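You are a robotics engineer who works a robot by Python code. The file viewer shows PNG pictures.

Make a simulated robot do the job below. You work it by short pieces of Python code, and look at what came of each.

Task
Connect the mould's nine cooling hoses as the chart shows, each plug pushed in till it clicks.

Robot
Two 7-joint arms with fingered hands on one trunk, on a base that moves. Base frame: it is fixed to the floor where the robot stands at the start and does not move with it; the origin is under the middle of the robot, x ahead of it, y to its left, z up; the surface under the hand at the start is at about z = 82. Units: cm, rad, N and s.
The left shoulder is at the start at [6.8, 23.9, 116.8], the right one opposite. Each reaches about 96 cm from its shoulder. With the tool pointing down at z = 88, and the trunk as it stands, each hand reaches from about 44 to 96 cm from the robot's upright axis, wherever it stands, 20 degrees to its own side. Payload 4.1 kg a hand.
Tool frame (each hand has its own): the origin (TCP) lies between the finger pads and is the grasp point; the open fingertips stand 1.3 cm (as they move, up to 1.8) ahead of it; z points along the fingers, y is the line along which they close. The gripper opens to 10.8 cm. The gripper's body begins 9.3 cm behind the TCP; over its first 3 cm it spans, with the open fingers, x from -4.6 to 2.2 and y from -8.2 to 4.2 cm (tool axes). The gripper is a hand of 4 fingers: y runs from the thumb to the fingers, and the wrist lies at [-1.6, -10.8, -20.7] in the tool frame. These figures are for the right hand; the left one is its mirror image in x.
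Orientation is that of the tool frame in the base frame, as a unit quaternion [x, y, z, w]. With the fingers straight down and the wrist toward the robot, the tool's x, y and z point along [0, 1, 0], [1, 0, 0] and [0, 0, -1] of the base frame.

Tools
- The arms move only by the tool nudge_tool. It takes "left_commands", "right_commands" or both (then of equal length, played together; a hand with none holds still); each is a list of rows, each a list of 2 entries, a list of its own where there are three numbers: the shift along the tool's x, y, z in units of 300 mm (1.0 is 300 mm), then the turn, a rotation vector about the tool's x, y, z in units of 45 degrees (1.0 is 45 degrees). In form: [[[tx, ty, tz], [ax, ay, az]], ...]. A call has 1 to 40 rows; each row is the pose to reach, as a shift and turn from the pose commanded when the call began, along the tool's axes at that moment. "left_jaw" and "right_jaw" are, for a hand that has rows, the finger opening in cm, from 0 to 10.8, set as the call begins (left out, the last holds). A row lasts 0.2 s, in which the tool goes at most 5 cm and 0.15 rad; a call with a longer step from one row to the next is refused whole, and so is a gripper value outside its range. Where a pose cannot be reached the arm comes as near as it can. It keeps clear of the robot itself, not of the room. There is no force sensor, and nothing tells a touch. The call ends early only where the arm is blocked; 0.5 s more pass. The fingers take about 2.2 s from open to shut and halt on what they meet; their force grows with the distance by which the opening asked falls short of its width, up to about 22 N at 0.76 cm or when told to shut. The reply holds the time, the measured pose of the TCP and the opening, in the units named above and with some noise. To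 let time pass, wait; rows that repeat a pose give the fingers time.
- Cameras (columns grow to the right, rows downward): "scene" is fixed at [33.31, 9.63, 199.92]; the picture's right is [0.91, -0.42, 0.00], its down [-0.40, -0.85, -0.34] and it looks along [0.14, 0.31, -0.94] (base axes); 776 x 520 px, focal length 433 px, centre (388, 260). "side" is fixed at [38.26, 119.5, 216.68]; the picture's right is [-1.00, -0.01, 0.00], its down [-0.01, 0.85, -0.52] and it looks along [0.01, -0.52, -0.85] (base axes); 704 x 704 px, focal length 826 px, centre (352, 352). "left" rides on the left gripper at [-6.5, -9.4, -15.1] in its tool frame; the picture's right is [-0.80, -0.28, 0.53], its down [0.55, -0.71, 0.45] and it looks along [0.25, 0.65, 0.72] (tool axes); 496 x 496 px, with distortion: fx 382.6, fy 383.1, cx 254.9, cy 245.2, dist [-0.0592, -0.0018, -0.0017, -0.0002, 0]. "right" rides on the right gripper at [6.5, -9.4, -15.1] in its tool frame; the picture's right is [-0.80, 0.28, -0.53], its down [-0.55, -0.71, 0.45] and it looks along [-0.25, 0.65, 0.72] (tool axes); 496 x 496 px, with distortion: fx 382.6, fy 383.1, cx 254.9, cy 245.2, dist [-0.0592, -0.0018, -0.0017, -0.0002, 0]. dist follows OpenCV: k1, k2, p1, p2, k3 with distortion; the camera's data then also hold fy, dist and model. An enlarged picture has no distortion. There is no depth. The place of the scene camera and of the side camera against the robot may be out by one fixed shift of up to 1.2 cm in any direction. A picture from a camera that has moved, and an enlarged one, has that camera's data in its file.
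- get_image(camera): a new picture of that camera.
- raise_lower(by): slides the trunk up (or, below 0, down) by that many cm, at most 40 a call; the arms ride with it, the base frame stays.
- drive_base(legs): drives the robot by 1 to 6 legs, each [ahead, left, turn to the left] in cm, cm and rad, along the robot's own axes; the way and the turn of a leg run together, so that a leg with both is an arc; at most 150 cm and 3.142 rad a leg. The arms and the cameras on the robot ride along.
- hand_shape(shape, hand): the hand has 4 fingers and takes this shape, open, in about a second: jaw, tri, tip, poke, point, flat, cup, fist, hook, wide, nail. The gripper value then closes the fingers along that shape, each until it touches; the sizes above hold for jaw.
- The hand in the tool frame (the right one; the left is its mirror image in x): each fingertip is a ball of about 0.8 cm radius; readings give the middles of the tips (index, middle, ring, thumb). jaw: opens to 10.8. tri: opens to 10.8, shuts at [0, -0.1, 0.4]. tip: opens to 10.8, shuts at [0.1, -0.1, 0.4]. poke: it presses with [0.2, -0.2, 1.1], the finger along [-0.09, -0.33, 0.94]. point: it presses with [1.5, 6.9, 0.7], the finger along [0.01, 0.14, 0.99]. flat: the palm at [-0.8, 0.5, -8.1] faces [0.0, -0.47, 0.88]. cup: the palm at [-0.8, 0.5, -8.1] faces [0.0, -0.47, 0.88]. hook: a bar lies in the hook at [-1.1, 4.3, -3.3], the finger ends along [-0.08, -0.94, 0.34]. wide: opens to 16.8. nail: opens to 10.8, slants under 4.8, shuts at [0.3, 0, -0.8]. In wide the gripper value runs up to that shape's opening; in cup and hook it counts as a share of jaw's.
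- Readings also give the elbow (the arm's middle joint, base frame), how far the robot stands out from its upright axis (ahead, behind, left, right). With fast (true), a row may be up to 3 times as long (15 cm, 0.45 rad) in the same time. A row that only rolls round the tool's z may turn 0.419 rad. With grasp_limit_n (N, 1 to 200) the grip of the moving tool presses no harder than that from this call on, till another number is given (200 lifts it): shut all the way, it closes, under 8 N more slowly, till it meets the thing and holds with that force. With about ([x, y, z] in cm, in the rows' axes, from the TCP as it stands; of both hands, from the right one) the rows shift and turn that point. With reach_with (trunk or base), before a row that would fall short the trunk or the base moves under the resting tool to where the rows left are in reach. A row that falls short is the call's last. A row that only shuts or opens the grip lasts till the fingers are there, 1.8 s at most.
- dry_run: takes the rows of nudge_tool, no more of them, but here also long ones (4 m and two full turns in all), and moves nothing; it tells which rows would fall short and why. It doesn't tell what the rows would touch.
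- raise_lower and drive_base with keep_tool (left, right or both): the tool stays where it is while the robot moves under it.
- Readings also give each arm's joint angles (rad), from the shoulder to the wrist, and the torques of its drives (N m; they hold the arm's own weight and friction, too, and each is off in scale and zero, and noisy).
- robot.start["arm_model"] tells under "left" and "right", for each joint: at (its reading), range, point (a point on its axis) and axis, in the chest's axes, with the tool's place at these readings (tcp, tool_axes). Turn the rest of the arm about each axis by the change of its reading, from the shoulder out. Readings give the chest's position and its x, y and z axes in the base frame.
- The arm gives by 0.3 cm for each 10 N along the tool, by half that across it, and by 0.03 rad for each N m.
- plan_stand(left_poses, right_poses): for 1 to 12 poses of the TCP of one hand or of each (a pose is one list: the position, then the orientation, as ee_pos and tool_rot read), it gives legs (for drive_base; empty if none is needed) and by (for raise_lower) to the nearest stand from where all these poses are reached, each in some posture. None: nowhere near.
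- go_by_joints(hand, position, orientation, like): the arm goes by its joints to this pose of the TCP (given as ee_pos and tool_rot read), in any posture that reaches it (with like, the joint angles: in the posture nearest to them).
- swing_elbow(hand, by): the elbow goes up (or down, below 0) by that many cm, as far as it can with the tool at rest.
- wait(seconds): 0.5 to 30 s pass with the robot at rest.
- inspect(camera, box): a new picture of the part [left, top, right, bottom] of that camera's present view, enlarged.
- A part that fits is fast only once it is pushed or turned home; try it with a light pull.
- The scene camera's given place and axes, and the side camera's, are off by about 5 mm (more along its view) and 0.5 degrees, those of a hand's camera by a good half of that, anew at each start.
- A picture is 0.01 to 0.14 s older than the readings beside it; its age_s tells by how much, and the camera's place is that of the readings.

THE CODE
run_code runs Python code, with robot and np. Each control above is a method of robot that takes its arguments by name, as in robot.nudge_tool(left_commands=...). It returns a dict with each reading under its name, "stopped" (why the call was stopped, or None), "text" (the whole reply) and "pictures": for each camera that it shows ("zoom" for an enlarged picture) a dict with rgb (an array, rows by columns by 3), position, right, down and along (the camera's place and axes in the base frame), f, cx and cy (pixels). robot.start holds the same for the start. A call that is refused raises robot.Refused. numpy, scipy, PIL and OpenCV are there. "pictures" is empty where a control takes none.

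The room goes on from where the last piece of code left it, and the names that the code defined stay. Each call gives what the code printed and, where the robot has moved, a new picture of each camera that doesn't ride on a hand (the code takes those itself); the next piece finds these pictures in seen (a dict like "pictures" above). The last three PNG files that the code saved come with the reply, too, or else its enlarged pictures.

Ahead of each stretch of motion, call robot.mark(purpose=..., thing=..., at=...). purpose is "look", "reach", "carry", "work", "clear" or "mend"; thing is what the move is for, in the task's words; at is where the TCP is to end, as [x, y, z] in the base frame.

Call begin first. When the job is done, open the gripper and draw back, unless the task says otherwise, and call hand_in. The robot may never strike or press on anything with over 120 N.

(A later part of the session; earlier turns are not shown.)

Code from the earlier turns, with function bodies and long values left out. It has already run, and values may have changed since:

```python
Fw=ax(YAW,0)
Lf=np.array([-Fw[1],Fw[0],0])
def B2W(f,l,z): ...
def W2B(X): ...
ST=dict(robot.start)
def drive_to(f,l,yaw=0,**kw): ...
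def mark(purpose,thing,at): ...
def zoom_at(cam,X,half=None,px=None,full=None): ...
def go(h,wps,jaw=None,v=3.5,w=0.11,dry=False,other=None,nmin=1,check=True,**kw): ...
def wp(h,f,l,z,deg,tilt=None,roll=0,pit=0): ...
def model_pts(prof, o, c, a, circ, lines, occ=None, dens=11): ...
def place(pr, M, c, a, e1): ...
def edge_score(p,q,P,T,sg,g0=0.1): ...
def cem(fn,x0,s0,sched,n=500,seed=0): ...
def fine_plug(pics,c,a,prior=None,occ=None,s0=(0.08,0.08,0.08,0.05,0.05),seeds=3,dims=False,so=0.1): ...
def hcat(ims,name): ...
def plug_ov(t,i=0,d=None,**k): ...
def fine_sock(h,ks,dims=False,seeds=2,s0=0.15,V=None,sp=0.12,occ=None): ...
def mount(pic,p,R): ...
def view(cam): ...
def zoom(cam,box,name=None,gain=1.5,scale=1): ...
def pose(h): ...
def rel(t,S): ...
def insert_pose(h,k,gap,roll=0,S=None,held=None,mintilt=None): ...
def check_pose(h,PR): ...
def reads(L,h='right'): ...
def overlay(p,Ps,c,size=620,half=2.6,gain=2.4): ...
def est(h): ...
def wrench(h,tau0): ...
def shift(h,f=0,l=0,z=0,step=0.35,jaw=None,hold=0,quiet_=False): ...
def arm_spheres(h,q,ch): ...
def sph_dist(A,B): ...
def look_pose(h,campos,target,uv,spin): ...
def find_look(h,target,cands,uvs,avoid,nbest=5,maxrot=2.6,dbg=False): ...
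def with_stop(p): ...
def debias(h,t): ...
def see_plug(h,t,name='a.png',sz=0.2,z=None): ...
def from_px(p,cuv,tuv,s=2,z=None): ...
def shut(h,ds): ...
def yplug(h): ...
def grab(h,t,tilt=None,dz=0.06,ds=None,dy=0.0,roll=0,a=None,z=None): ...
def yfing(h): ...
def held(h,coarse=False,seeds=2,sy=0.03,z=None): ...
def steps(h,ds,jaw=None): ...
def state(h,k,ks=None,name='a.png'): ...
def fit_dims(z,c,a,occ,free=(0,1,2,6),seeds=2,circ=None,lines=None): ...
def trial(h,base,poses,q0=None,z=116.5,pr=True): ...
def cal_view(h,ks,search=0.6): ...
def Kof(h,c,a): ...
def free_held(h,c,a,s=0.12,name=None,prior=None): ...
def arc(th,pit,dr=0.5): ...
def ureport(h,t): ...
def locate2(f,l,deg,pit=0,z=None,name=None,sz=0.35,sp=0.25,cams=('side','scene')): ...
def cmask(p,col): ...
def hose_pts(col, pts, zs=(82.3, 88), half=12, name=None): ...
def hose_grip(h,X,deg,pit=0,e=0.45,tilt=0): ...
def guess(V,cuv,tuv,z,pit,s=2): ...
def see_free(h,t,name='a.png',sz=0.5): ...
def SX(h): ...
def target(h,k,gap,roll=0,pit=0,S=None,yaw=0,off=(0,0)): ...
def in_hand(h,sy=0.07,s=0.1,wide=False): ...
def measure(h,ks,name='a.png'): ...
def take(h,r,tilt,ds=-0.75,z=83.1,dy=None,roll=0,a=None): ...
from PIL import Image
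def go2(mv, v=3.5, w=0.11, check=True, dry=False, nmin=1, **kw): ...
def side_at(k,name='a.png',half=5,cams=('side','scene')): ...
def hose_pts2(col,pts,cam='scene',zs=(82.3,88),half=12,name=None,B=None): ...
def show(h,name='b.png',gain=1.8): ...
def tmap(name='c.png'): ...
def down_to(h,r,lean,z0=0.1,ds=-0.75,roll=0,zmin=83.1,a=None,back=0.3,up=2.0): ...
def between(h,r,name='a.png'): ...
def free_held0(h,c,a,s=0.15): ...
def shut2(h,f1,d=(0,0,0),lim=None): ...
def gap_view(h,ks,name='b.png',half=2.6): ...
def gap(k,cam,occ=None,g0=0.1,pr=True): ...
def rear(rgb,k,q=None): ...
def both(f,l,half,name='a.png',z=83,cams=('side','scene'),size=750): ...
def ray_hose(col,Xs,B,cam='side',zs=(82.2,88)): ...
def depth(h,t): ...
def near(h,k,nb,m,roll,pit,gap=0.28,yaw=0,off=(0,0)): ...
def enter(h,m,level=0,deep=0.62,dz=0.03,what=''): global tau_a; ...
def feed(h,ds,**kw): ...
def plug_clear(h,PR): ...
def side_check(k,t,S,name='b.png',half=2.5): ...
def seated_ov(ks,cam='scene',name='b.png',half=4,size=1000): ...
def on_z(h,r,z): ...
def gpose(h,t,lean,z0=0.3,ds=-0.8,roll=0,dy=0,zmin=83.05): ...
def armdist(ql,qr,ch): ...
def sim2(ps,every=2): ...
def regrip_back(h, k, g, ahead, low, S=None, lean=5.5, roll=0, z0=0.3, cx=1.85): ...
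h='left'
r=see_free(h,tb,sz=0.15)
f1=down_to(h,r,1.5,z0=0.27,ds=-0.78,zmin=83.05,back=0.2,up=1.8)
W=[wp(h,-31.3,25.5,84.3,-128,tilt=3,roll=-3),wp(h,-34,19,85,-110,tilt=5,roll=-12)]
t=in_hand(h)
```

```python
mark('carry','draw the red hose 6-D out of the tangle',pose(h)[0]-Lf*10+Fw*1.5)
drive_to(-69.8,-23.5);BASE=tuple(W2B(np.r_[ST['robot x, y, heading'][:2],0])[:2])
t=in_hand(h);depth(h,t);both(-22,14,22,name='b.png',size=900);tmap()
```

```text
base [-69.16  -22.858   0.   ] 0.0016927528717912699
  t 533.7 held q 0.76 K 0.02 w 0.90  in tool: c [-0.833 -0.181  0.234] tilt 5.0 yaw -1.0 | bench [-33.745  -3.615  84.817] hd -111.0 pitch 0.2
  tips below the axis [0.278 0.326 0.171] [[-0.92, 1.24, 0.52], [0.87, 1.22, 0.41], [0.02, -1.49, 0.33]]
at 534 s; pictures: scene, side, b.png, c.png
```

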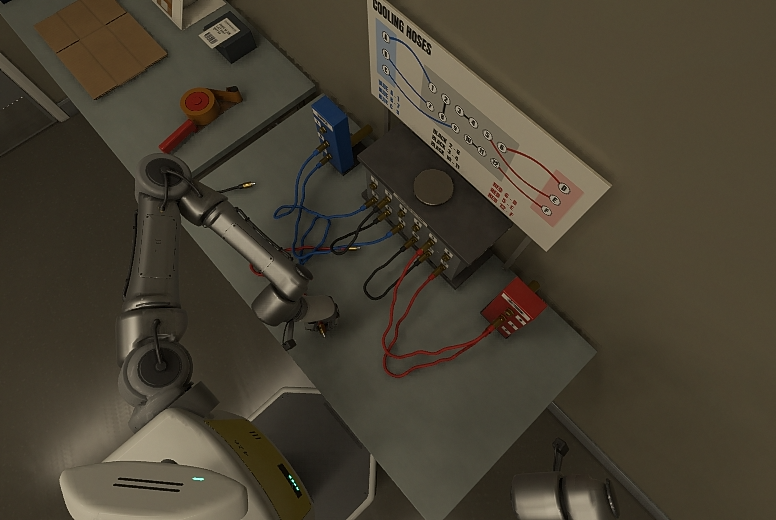

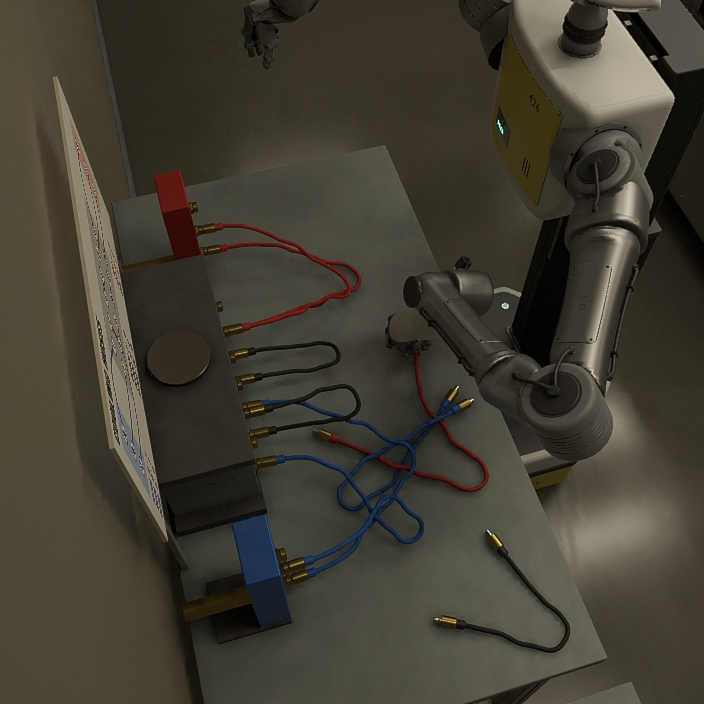

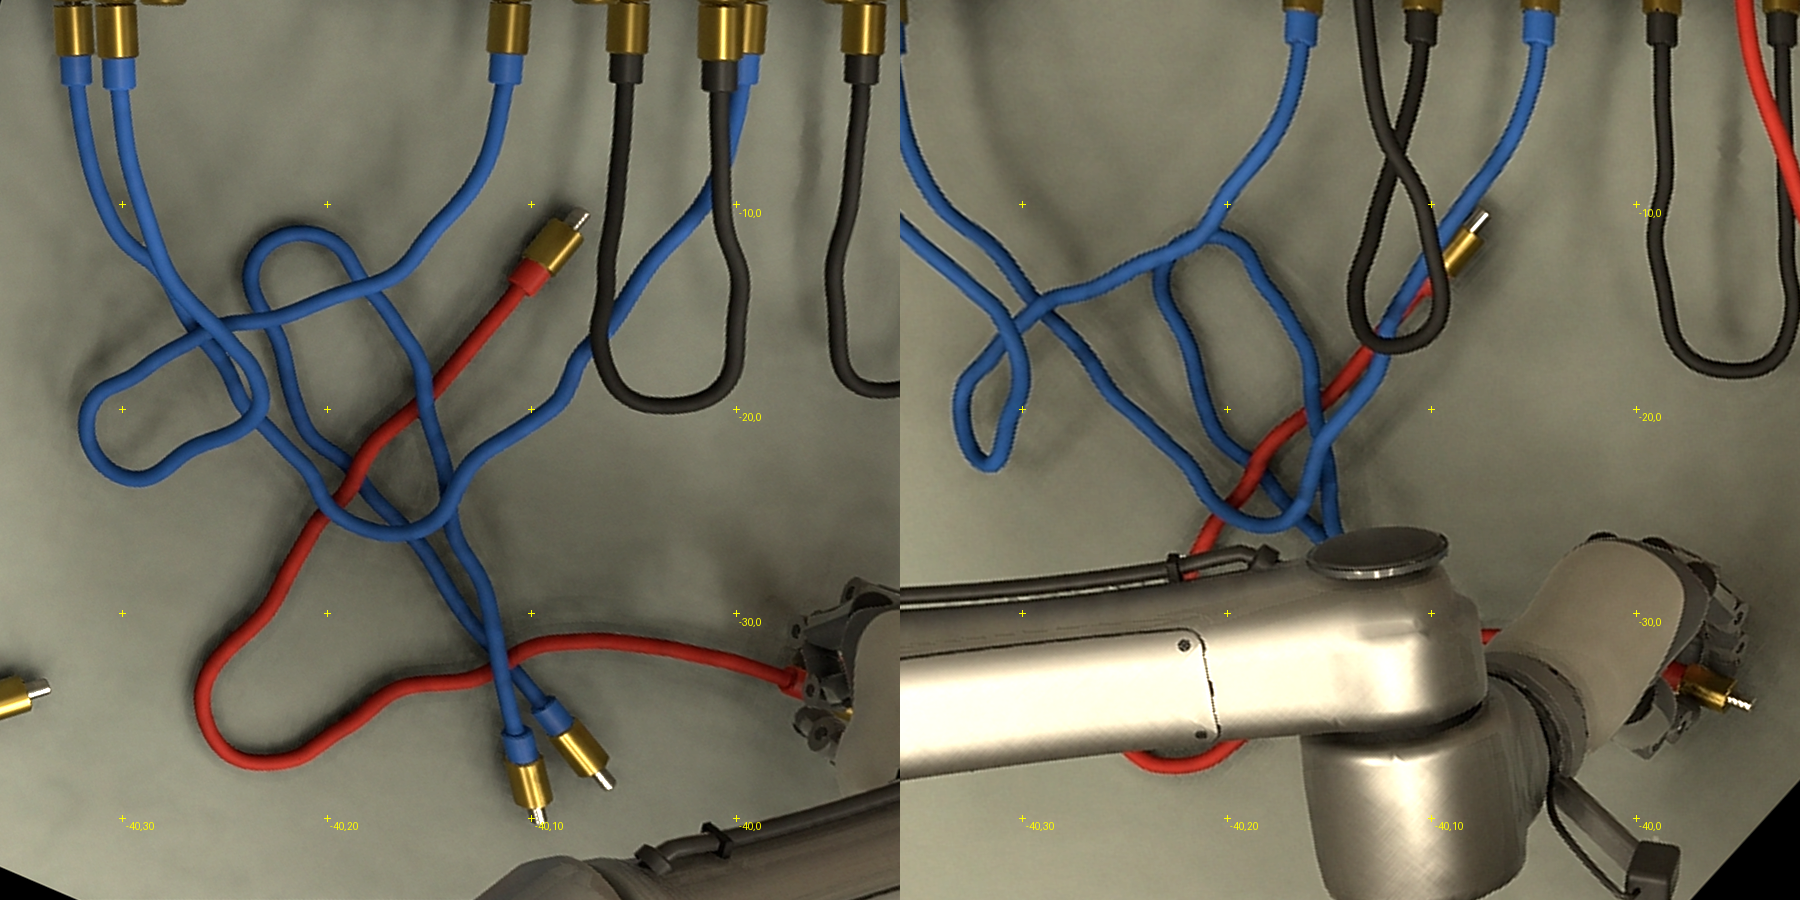

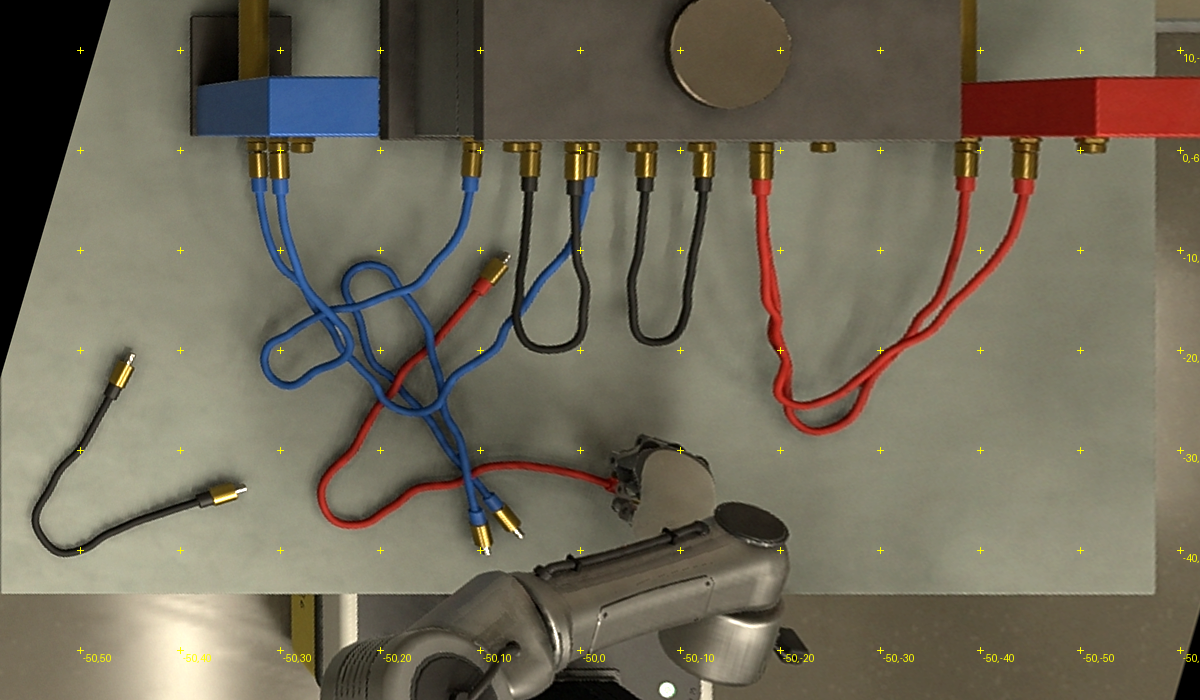

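```python
W=[wp(h,-34,-11,90.5,-102,tilt=10,roll=-16),wp(h,-33,-22,96,-88,tilt=14,roll=-16)]
ps=go2({h:(W,None,0)},dry=True,v=2.4,w=0.11);sim2(ps,3)
mark('carry','draw the red hose 6-D out of the tangle',W[-1][0])
go(h,W,v=2.4,w=0.11)
t=in_hand(h);depth(h,t);both(-24,6,22,name='b.png',size=900);tmap()
```

```text
12 rows: every row is in reach
left fingertips at the last pose, as now bent (base frame): [[33.6, 17.7, 95.3], [32.9, 19.2, 95.1], [31.9, 22.7, 102.1], [30.8, 17.7, 96.1]]
0  left [-33.4  -3.6  85.5] e0.00 mg0.09 hand:('bench', 4.7) (48.0, 'cam', 'wrist')
3  left [-33.9  -8.5  89. ] e0.00 mg0.06 hand:('bench', 8.2) (41.8, 'cam', 'wrist')
6  left [-33.9 -14.2  92.3] e0.00 mg0.07 hand:('bench', 11.4) (35.2, 'cam', 'wrist')
9  left [-33.3 -20.   95.2] e0.00 mg0.12 hand:('bench', 14.3) (28.6, 'cam', 'wrist')
11  left [-33. -22.  96.] e0.00 mg0.15 hand:('bench', 15.1) (26.4, 'cam', 'wrist')
left n=12 at [-32.928 -22.171  95.857] err [ 0.072 -0.171 -0.143] rot [0.005 0.001 0.002] w 0.99
  t 537.4 held q 0.77 K 0.08 w 0.99  in tool: c [-0.814 -0.207  0.204] tilt 3.0 yaw -1.5 | bench [-33.096 -23.017  95.909] hd -86.3 pitch 10.7
  tips below the axis [0.118 0.245 0.171] [[-0.98, 1.17, 0.33], [1.04, 1.05, 0.35], [0.02, -1.49, 0.33]]
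at 537 s; pictures: scene, side, b.png, c.png
```

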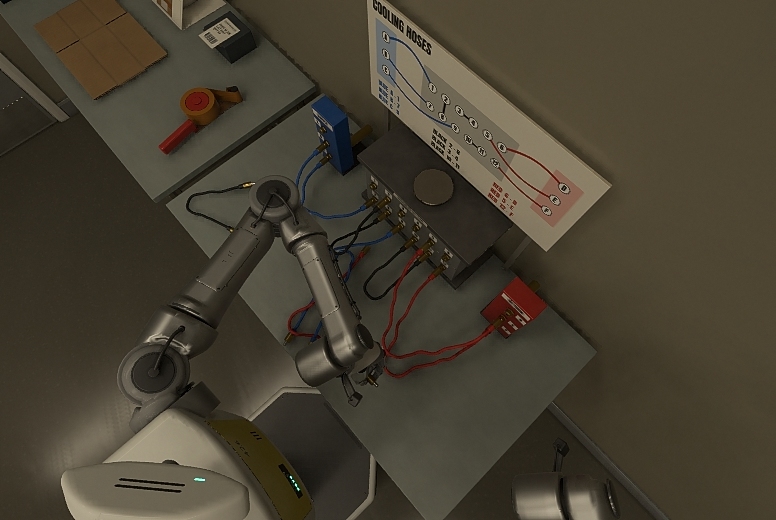

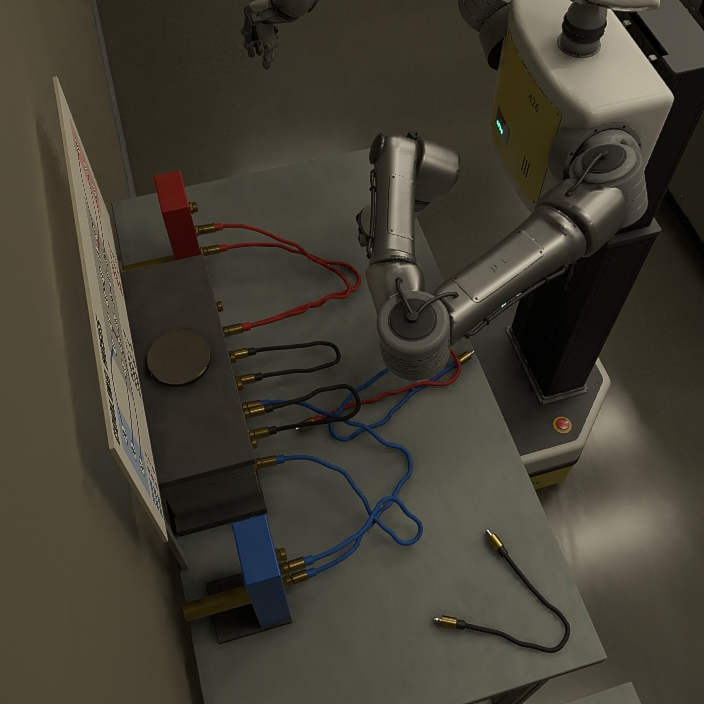

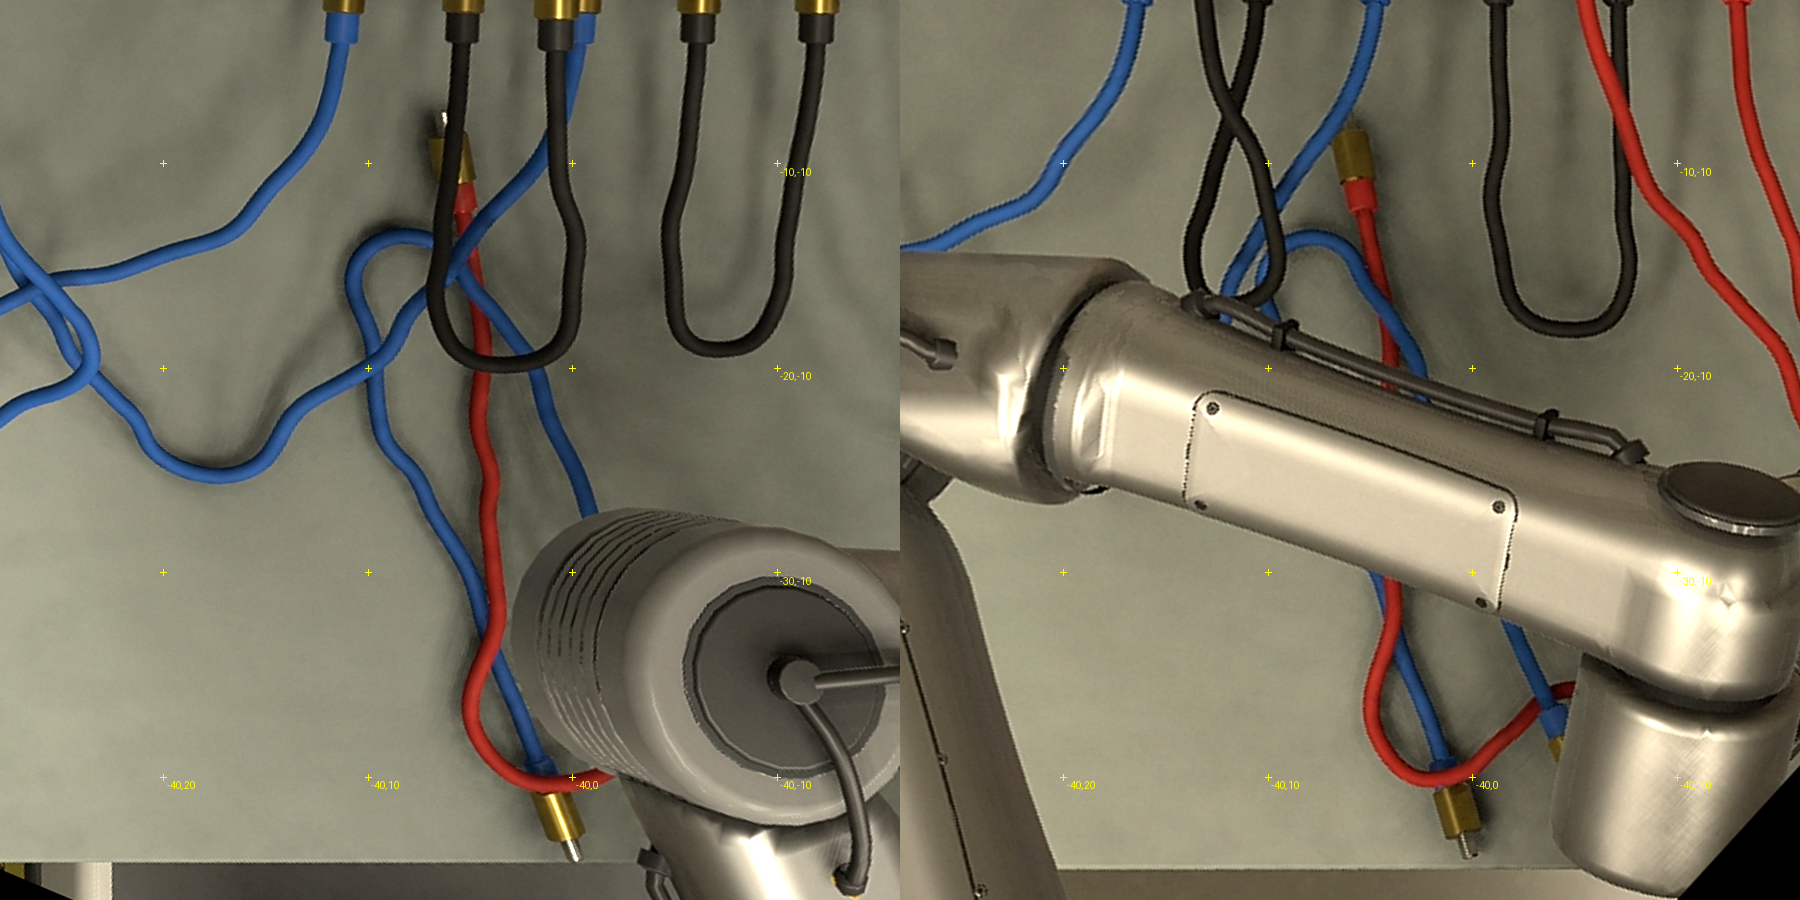

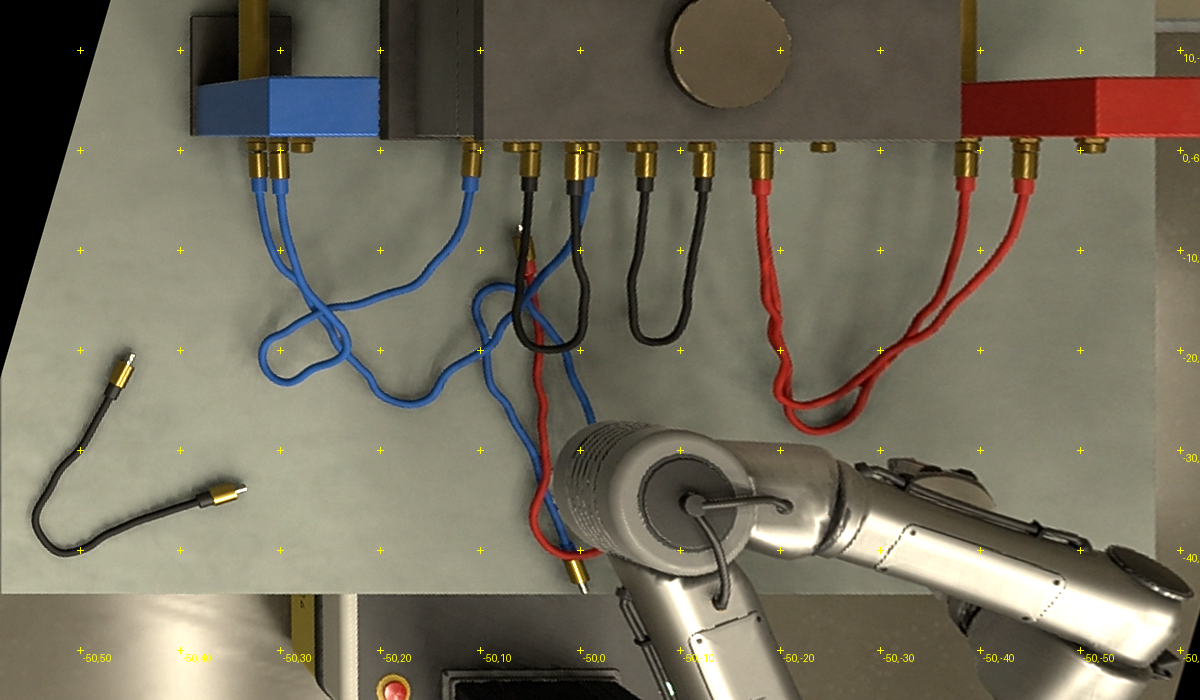

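```python
V=show(h)
z=zoom_at('scene',B2W(-37,-3,85),half=10);Image.fromarray(np.clip(z['rgb']*2,0,255).astype(np.uint8)).save('a.png')
for W in([wp(h,-33,-27,110,-72,tilt=25,roll=-15),wp(h,-36,-30,128,-55,tilt=35,roll=-15)],[wp(h,-33,-27,110,-65,tilt=22,roll=-15),wp(h,-38,-36,128,-35,tilt=28,roll=-15)]):
    ps=go2({h:(W,None,0)},dry=True,v=3,w=0.11);sim2(ps,3)
print(np.round(ST['left_joint angles'],2))
```

```text
14 rows: left hand would fall short: row 13, 14 (row 13: the arm would meet the robot's body; short by 0.5 cm and 0.017 rad; the last pose is in reach with the trunk moved by -5.0 cm; with reach_with the robot looks for a place from which the rows are in reach)
left fingertips at the last pose, as now bent (base frame): [[33.0, 10.2, 128.0], [31.5, 10.9, 126.9], [26.8, 14.2, 132.3], [30.6, 8.6, 128.2]]
0  left [-32.9 -22.6  96.9] e0.00 mg0.14 hand:('bench', 16.0) (25.9, 'cam', 'wrist')
3  left [-33.  -25.3 104.1] e0.00 mg0.13 hand:('bench', 23.1) (22.8, 'cam', 'wrist')
6  left [-33.1 -27.5 112. ] e0.00 mg0.16 elbow:('plate', 26.4) (22.3, 'cam', 'wrist')
9  left [-34.2 -29.  120. ] e0.00 mg0.05 elbow:('chart', 31.2) (22.1, 'hand', 'wrist')
12  left [-35.8 -29.9 127.1] e0.00 mg0.03 elbow:('chart', 33.9) (22.1, 'hand', 'wrist')
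13  left [-36. -30. 128.] e0.00 mg0.03 elbow:('chart', 34.4) (22.3, 'hand', 'wrist')
14 rows: every row is in reach
left fingertips at the last pose, as now bent (base frame): [[32.6, 4.3, 127.9], [30.8, 4.6, 127.0], [26.0, 6.1, 133.0], [30.9, 2.1, 128.2]]
0  left [-32.9 -22.5  97. ] e0.00 mg0.14 hand:('bench', 16.1) (25.8, 'cam', 'wrist')
3  left [-33.  -25.  104.8] e0.00 mg0.14 elbow:('plate', 23.8) (22.1, 'cam', 'wrist')
6  left [-33.2 -28.3 113. ] e0.00 mg0.04 elbow:('plate', 27.2) (20.0, 'cam', 'wrist')
9  left [-35.  -31.9 120.8] e0.00 mg0.03 elbow:('chart', 32.9) (19.8, 'hand', 'wrist')
12  left [-37.6 -35.5 127.2] e0.00 mg0.03 elbow:('chart', 38.4) (17.9, 'hand', 'wrist')
13  left [-38. -36. 128.] e0.00 mg0.03 elbow:('chart', 39.3) (17.8, 'hand', 'wrist')
[ 1.3   0.69 -1.22  2.37 -2.11  1.6  -1.11]
at 537 s; pictures: scene, side, b.png, a.png
```

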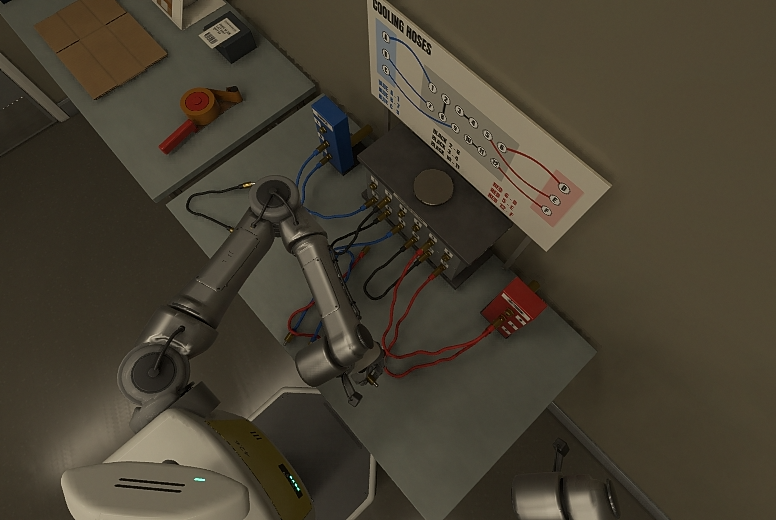

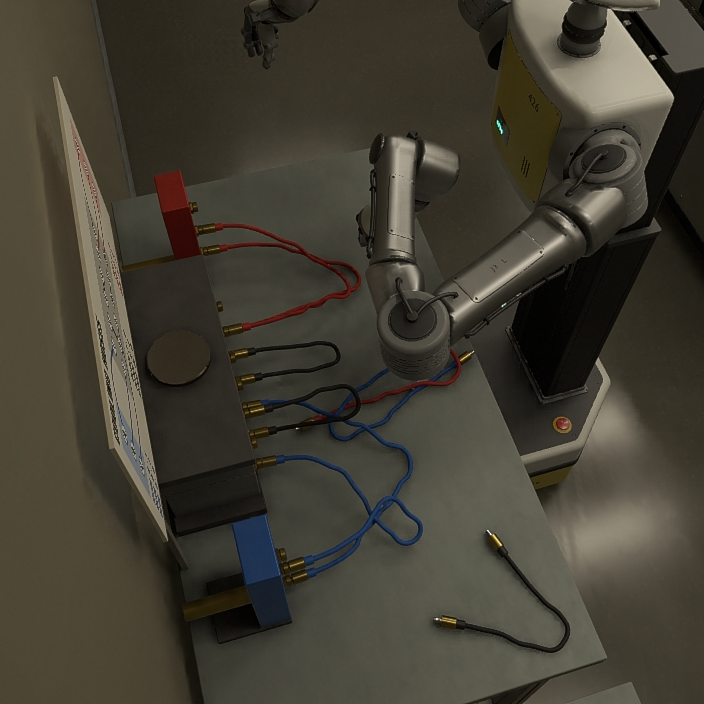

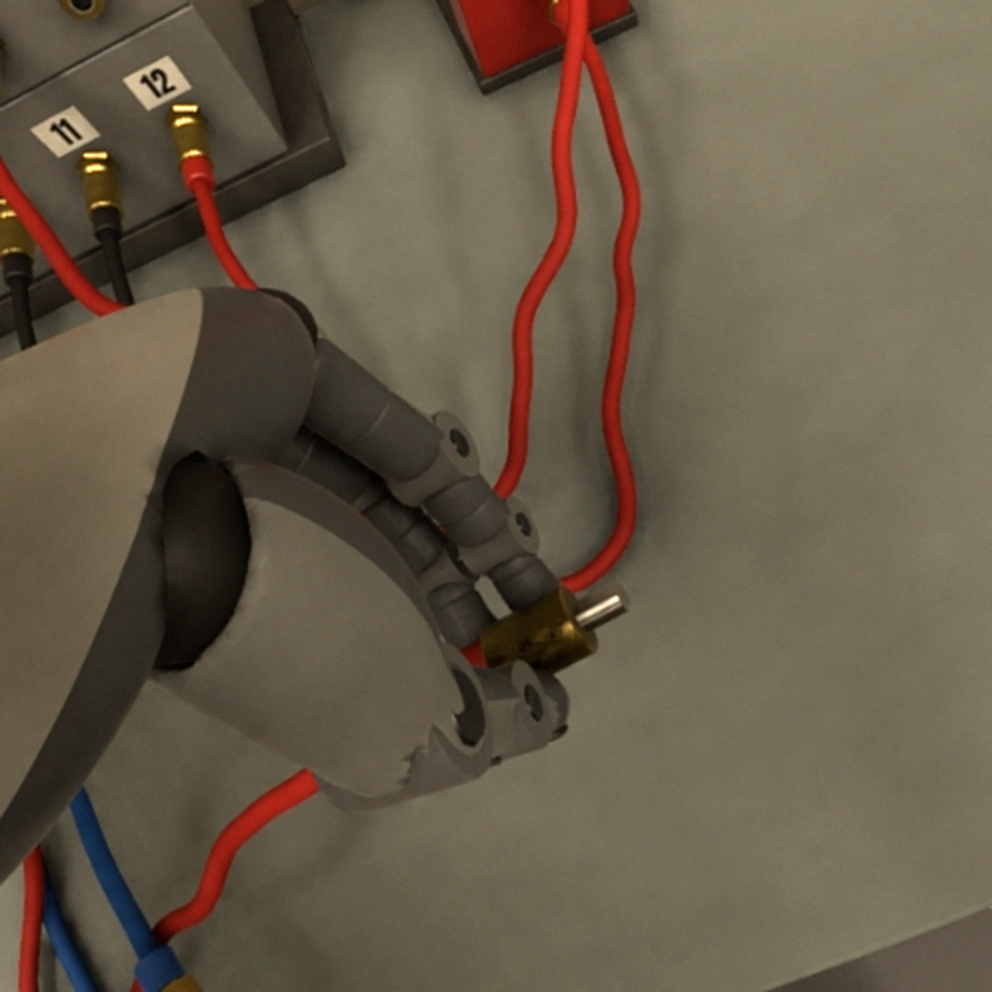

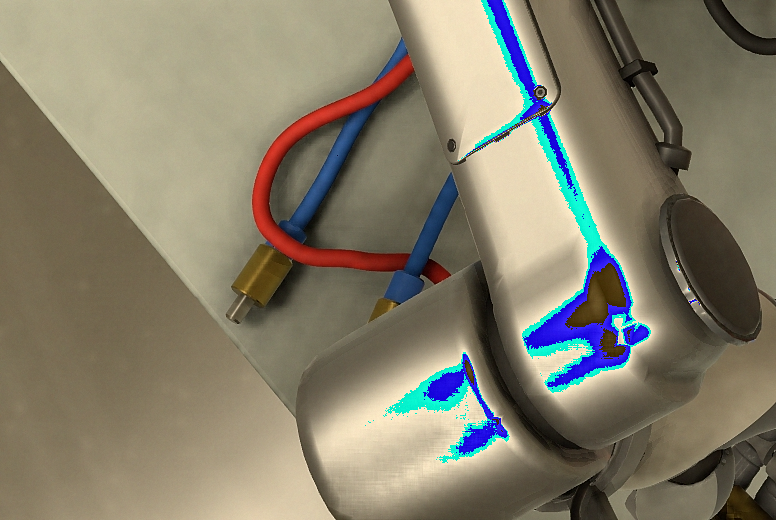

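```python
W=[wp(h,-32.5,-25,103,-76,tilt=18,roll=-15),wp(h,-32.5,-29,112,-60,tilt=22,roll=-15)]
mark('carry','draw the red hose 6-D out of the tangle',W[-1][0])
go(h,W,v=2.5,w=0.11)
t=in_hand(h);depth(h,t);both(-24,-4,22,name='b.png',size=900);V=show(h,'a.png')
```

```text
left n=10 at [-32.63  -29.062 112.105] err [-0.13  -0.062  0.105] rot [-0.006 -0.005 -0.002] w 0.98
  t 539.9 held q 0.79 K 0.08 w 0.98  in tool: c [-0.818 -0.208  0.203] tilt 2.3 yaw -1.9 | bench [-32.362 -29.869 112.28 ] hd -56.7 pitch 20.0
  tips below the axis [0.12  0.221 0.16 ] [[-0.98, 1.17, 0.33], [1.04, 1.05, 0.35], [0.02, -1.49, 0.33]]
at 540 s; pictures: scene, side, b.png, a.png
```

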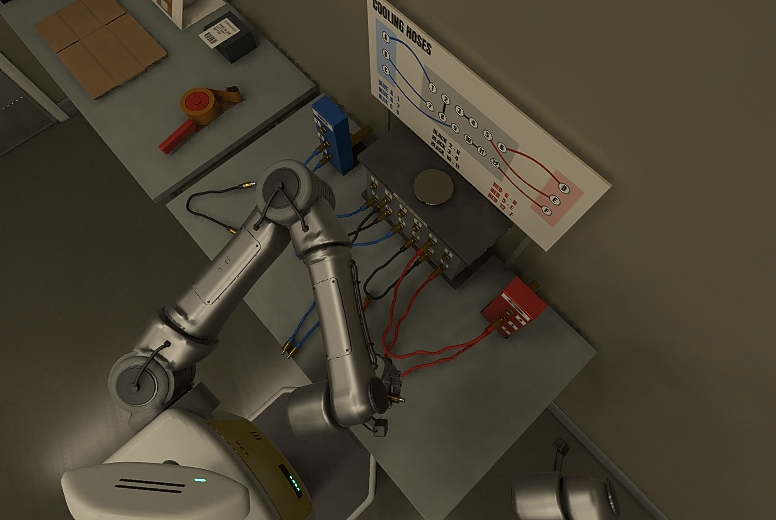

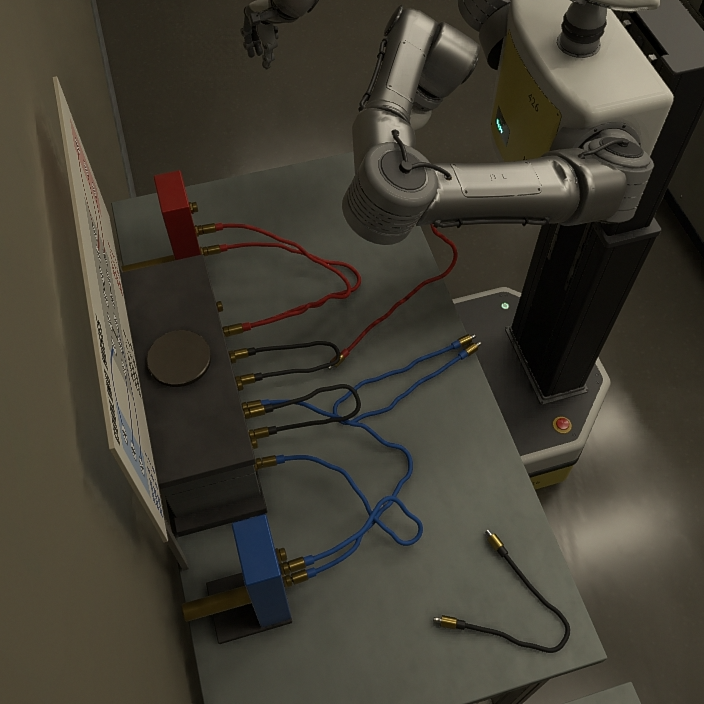

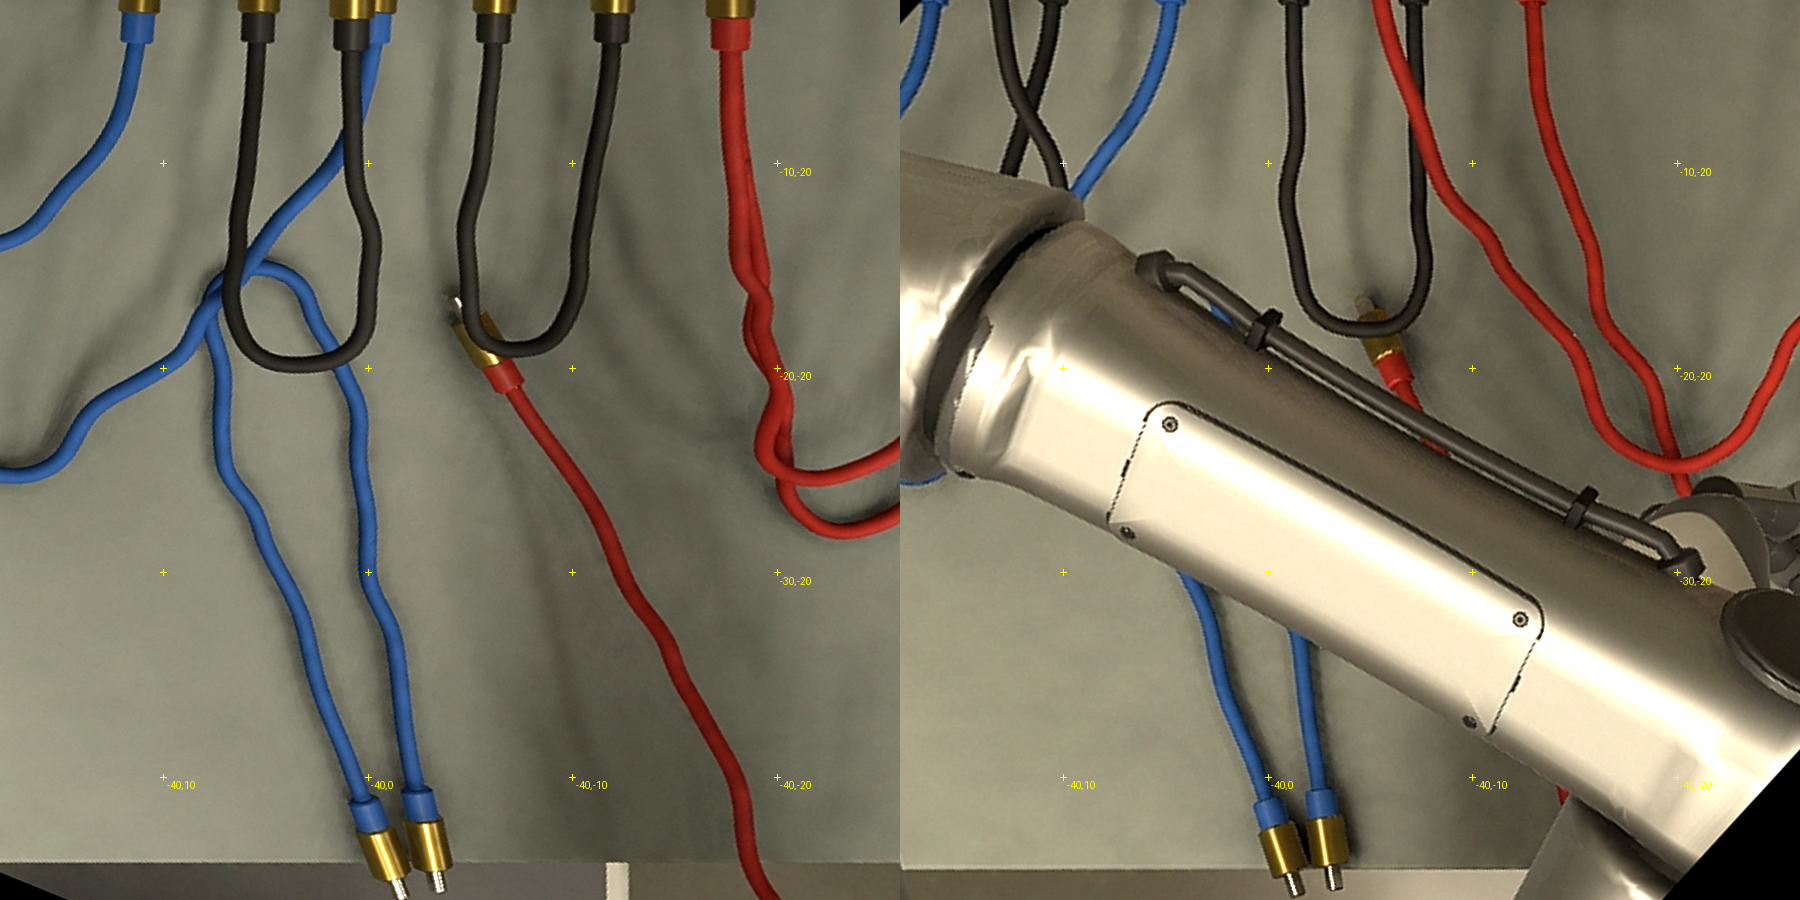

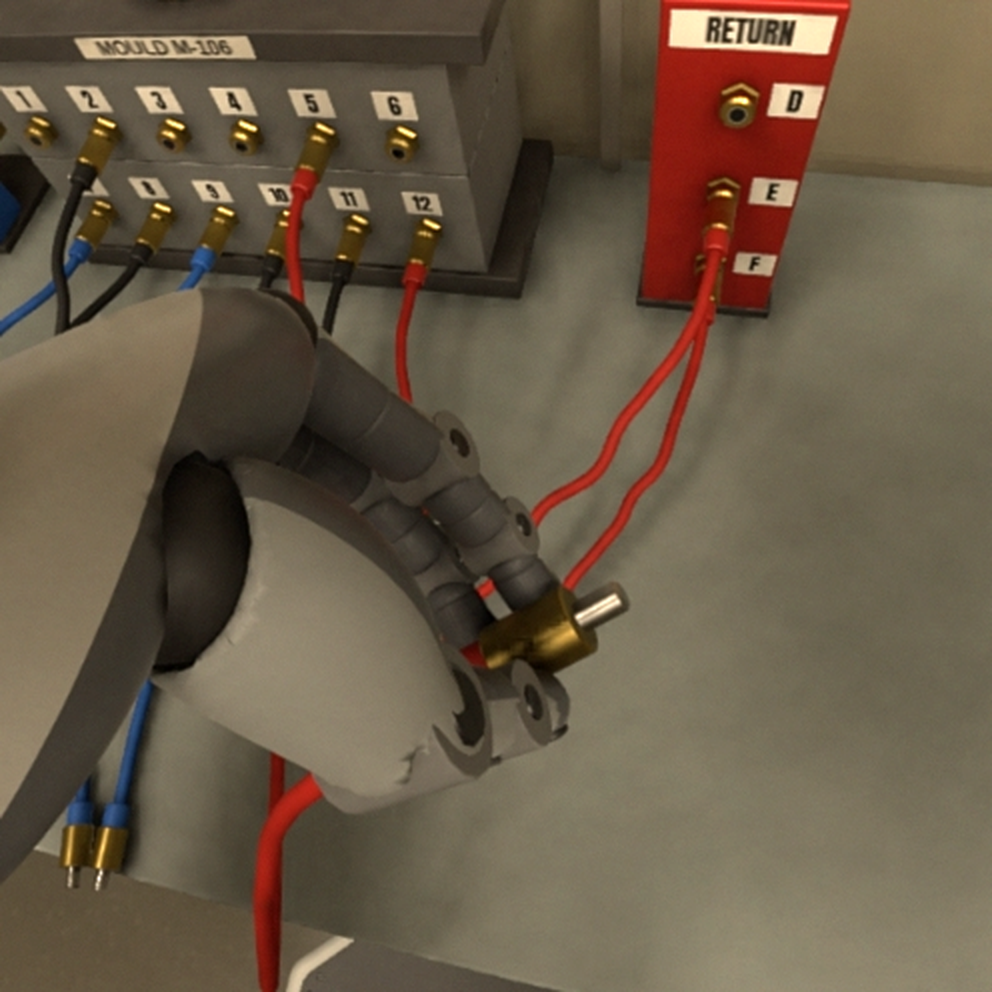

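```python
W=[wp(h,-35,-37,119,-44,tilt=22,roll=-13)]
P=target(h,'D',1.5,5,4,off=(0,0.1))
W2=[wp(h,-27,-43,112,-22,tilt=16,roll=-8),wp(h,-14,-38,104,-5,tilt=9,roll=-5),P]
ps=go2({h:(W+W2,None,0)},dry=True,v=3,w=0.11);sim2(ps,2)
mark('carry','draw the red hose 6-D out of the tangle',W[-1][0])
go(h,W,v=2.5,w=0.11)
t=in_hand(h);depth(h,t);both(-26,-12,20,name='b.png',size=800)
```

```text
20 rows: left hand would fall short: row 12, 13, 14, 15, 16, 17, 18, 19, 20 (row 12: the arm would meet the other arm; short by 0.9 cm and 0.017 rad; another posture of the arm reaches the last pose; with reach_with the robot looks for a place from which the rows are in reach)
left fingertips at the last pose, as now bent (base frame): [[63.2, 16.9, 100.6], [61.3, 16.2, 100.4], [59.3, 14.5, 107.8], [63.1, 14.1, 100.8]]
0  left [-33.1 -29.7 113. ] e0.00 mg0.28 hand:('return', 31.8) (18.4, 'cam', 'wrist')
2  left [-34.5 -32.8 116.6] e0.00 mg0.22 elbow:('chart', 33.4) (17.1, 'cam', 'wrist')
4  left [-35.  -37.4 119. ] e0.00 mg0.15 elbow:('chart', 35.6) (14.2, 'cam', 'wrist')
6  left [-32.1 -40.9 116.3] e0.00 mg0.12 hand:('return', 32.8) (7.6, 'cam', 'wrist')
8  left [-28.1 -42.9 112.8] e0.00 mg0.11 hand:('return', 28.3) (1.6, 'cam', 'wrist')
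10  left [-23.6 -42.4 109.5] e0.00 mg0.11 hand:('return', 23.2) (0.5, 'cam', 'wrist')
12  left [-19.2 -40.4 106.7] e0.00 mg0.12 hand:('sD', 18.4) (0.0, 'fore', 'wrist')
14  left [-14.6 -38.2 104.2] e0.00 mg0.12 hand:('sD', 13.2) (-1.6, 'fore', 'wrist')
16  left [ -9.7 -36.1 102.4] e0.00 mg0.13 hand:('sD', 8.0) (1.7, 'fore', 'cam')
18  left [ -5.6 -34.2 101.2] e0.00 mg0.15 hand:('sD', 4.0) (1.9, 'wrist', 'cam')
19  left [ -4.7 -33.8 101. ] e0.00 mg0.15 hand:('sD', 3.4) (2.3, 'wrist', 'cam')
left n=7 at [-35.09  -37.115 118.783] err [-0.09  -0.115 -0.217] rot [ 0.    -0.001 -0.001] w 0.99
  t 541.9 held q 0.81 K 0.08 w 0.99  in tool: c [-0.819 -0.209  0.196] tilt 1.7 yaw -2.0 | bench [-34.613 -37.82  118.952] hd -41.3 pitch 20.3
  tips below the axis [0.129 0.208 0.158] [[-0.98, 1.17, 0.33], [1.04, 1.05, 0.35], [0.02, -1.49, 0.33]]
at 542 s; pictures: scene, side, b.png
```

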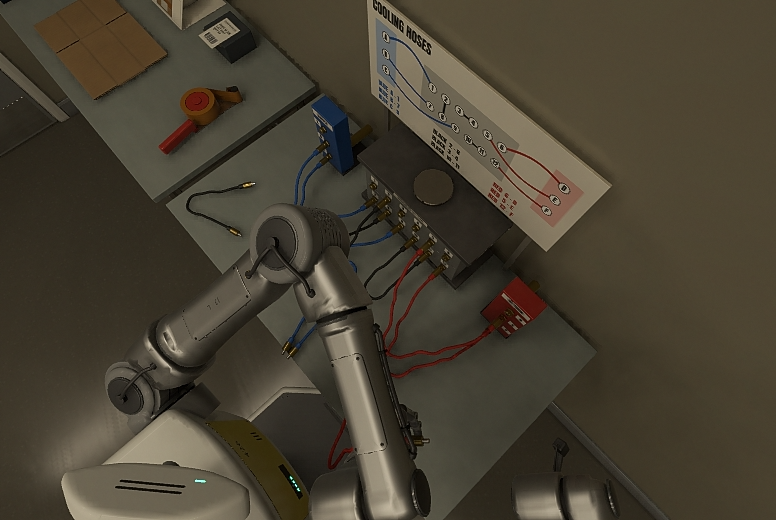

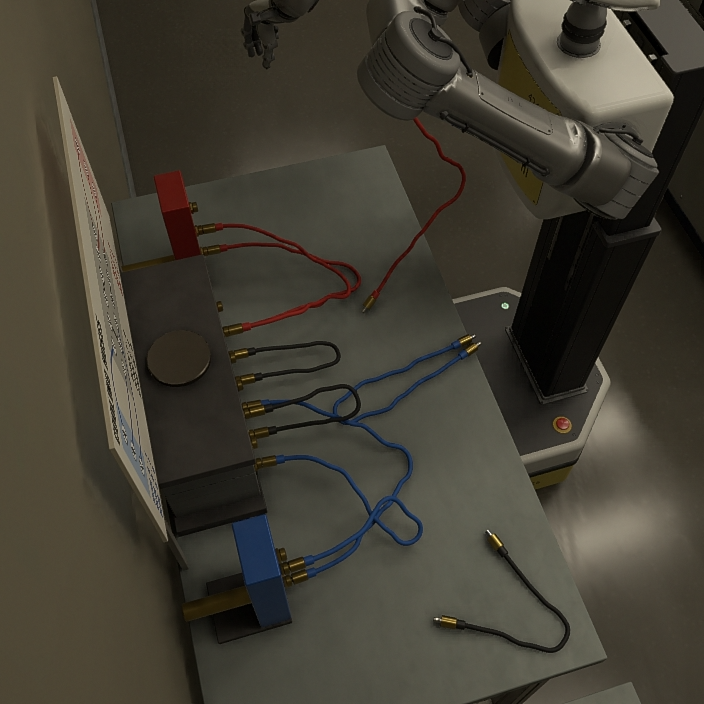

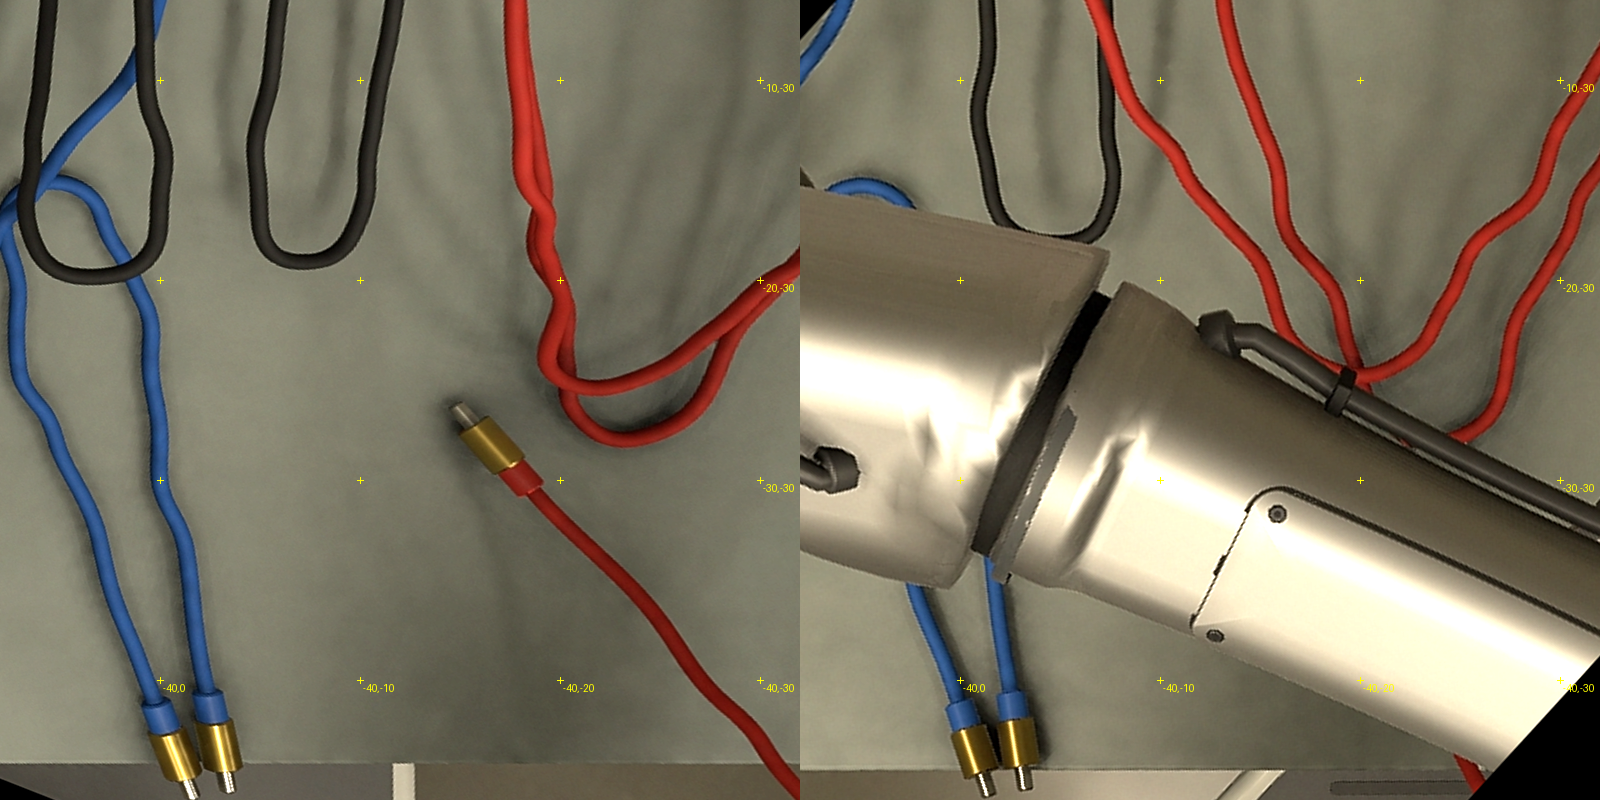

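```python
P=target(h,'D',1.5,5,4,off=(0,0.1))
W2=[wp(h,-33,-42.5,117,-22,tilt=19,roll=-9),wp(h,-24,-43.5,110.5,0,tilt=13,roll=-6),wp(h,-13,-38.5,103.5,4,tilt=8,roll=-5),P]
WR=[wp('right',-34,-83,104,10,tilt=7)]
ps=go2({h:(W2,None,2),'right':(WR,None,0)},dry=True,v=3,w=0.11);sim2(ps,2)
check_pose(h,target(h,'D',-1.2,5,0))
```

```text
20 rows: every row is in reach
left fingertips at the last pose, as now bent (base frame): [[63.2, 17.1, 100.8], [61.3, 16.3, 100.6], [59.4, 14.6, 108.0], [63.1, 14.2, 101.0]]
right fingertips at the last pose, as now bent (base frame): [[50.6, -41.4, 103.7], [49.0, -42.3, 103.4], [45.3, -40.8, 109.7], [47.6, -38.0, 103.7]]
0  left [-35.1 -37.1 118.8] e0.00 mg0.30 hand:('return', 36.2) right [-19.9 -65.6 105.9] e0.00 mg0.39 hand:('bench', 27.5) (14.6, 'cam', 'wrist')
2  left [-35.1 -37.9 118.8] e0.00 mg0.29 hand:('return', 36.2) right [-21.4 -67.4 105.7] e0.00 mg0.36 hand:('bench', 27.9) (14.4, 'cam', 'wrist')
4  left [-34.2 -41.1 118. ] e0.00 mg0.23 hand:('return', 35.6) right [-22.9 -69.3 105.5] e0.00 mg0.34 hand:('bench', 28.6) (11.1, 'cam', 'wrist')
6  left [-32.3 -42.7 116.4] e0.00 mg0.17 hand:('return', 33.7) right [-24.5 -71.3 105.3] e0.00 mg0.32 hand:('bench', 29.4) (8.5, 'cam', 'wrist')
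8  left [-27.8 -43.3 113.2] e0.00 mg0.15 hand:('return', 28.8) right [-26.1 -73.2 105. ] e0.00 mg0.30 hand:('bench', 30.2) (6.6, 'wrist', 'wrist')
10  left [-23.1 -43.4 109.9] e0.00 mg0.12 hand:('return', 23.7) right [-27.7 -75.2 104.8] e0.00 mg0.29 hand:('bench', 31.2) (3.4, 'fore', 'wrist')
12  left [-18.7 -41.8 106.7] e0.00 mg0.14 hand:('return', 18.6) right [-29.3 -77.1 104.6] e0.00 mg0.29 hand:('bench', 32.1) (5.0, 'wrist', 'wrist')
14  left [-14.3 -39.2 104.1] e0.00 mg0.16 hand:('sD', 13.3) right [-30.8 -79.1 104.4] e0.00 mg0.29 hand:('bench', 32.9) (11.1, 'wrist', 'cam')
16  left [ -9.6 -36.7 102.2] e0.00 mg0.19 hand:('sD', 8.0) right [-32.4 -81.  104.2] e0.00 mg0.30 hand:('bench', 33.7) (16.5, 'wrist', 'cam')
18  left [ -5.5 -34.3 101.2] e0.00 mg0.21 hand:('sD', 4.0) right [-33.7 -82.7 104. ] e0.00 mg0.31 hand:('bench', 34.5) (22.6, 'wrist', 'cam')
19  left [ -4.7 -33.8 101. ] e0.00 mg0.22 hand:('sD', 3.4) right [-34. -83. 104.] e0.00 mg0.31 hand:('bench', 34.6) (23.9, 'wrist', 'cam')
  pose check: err 0.000 margin 0.15 wrist:return 13.2 fore:return 14.3 elbow:return 21.1 j7:return 7.0 cam:return 10.1 hand:return 1.2
at 542 s; pictures: scene, side
```

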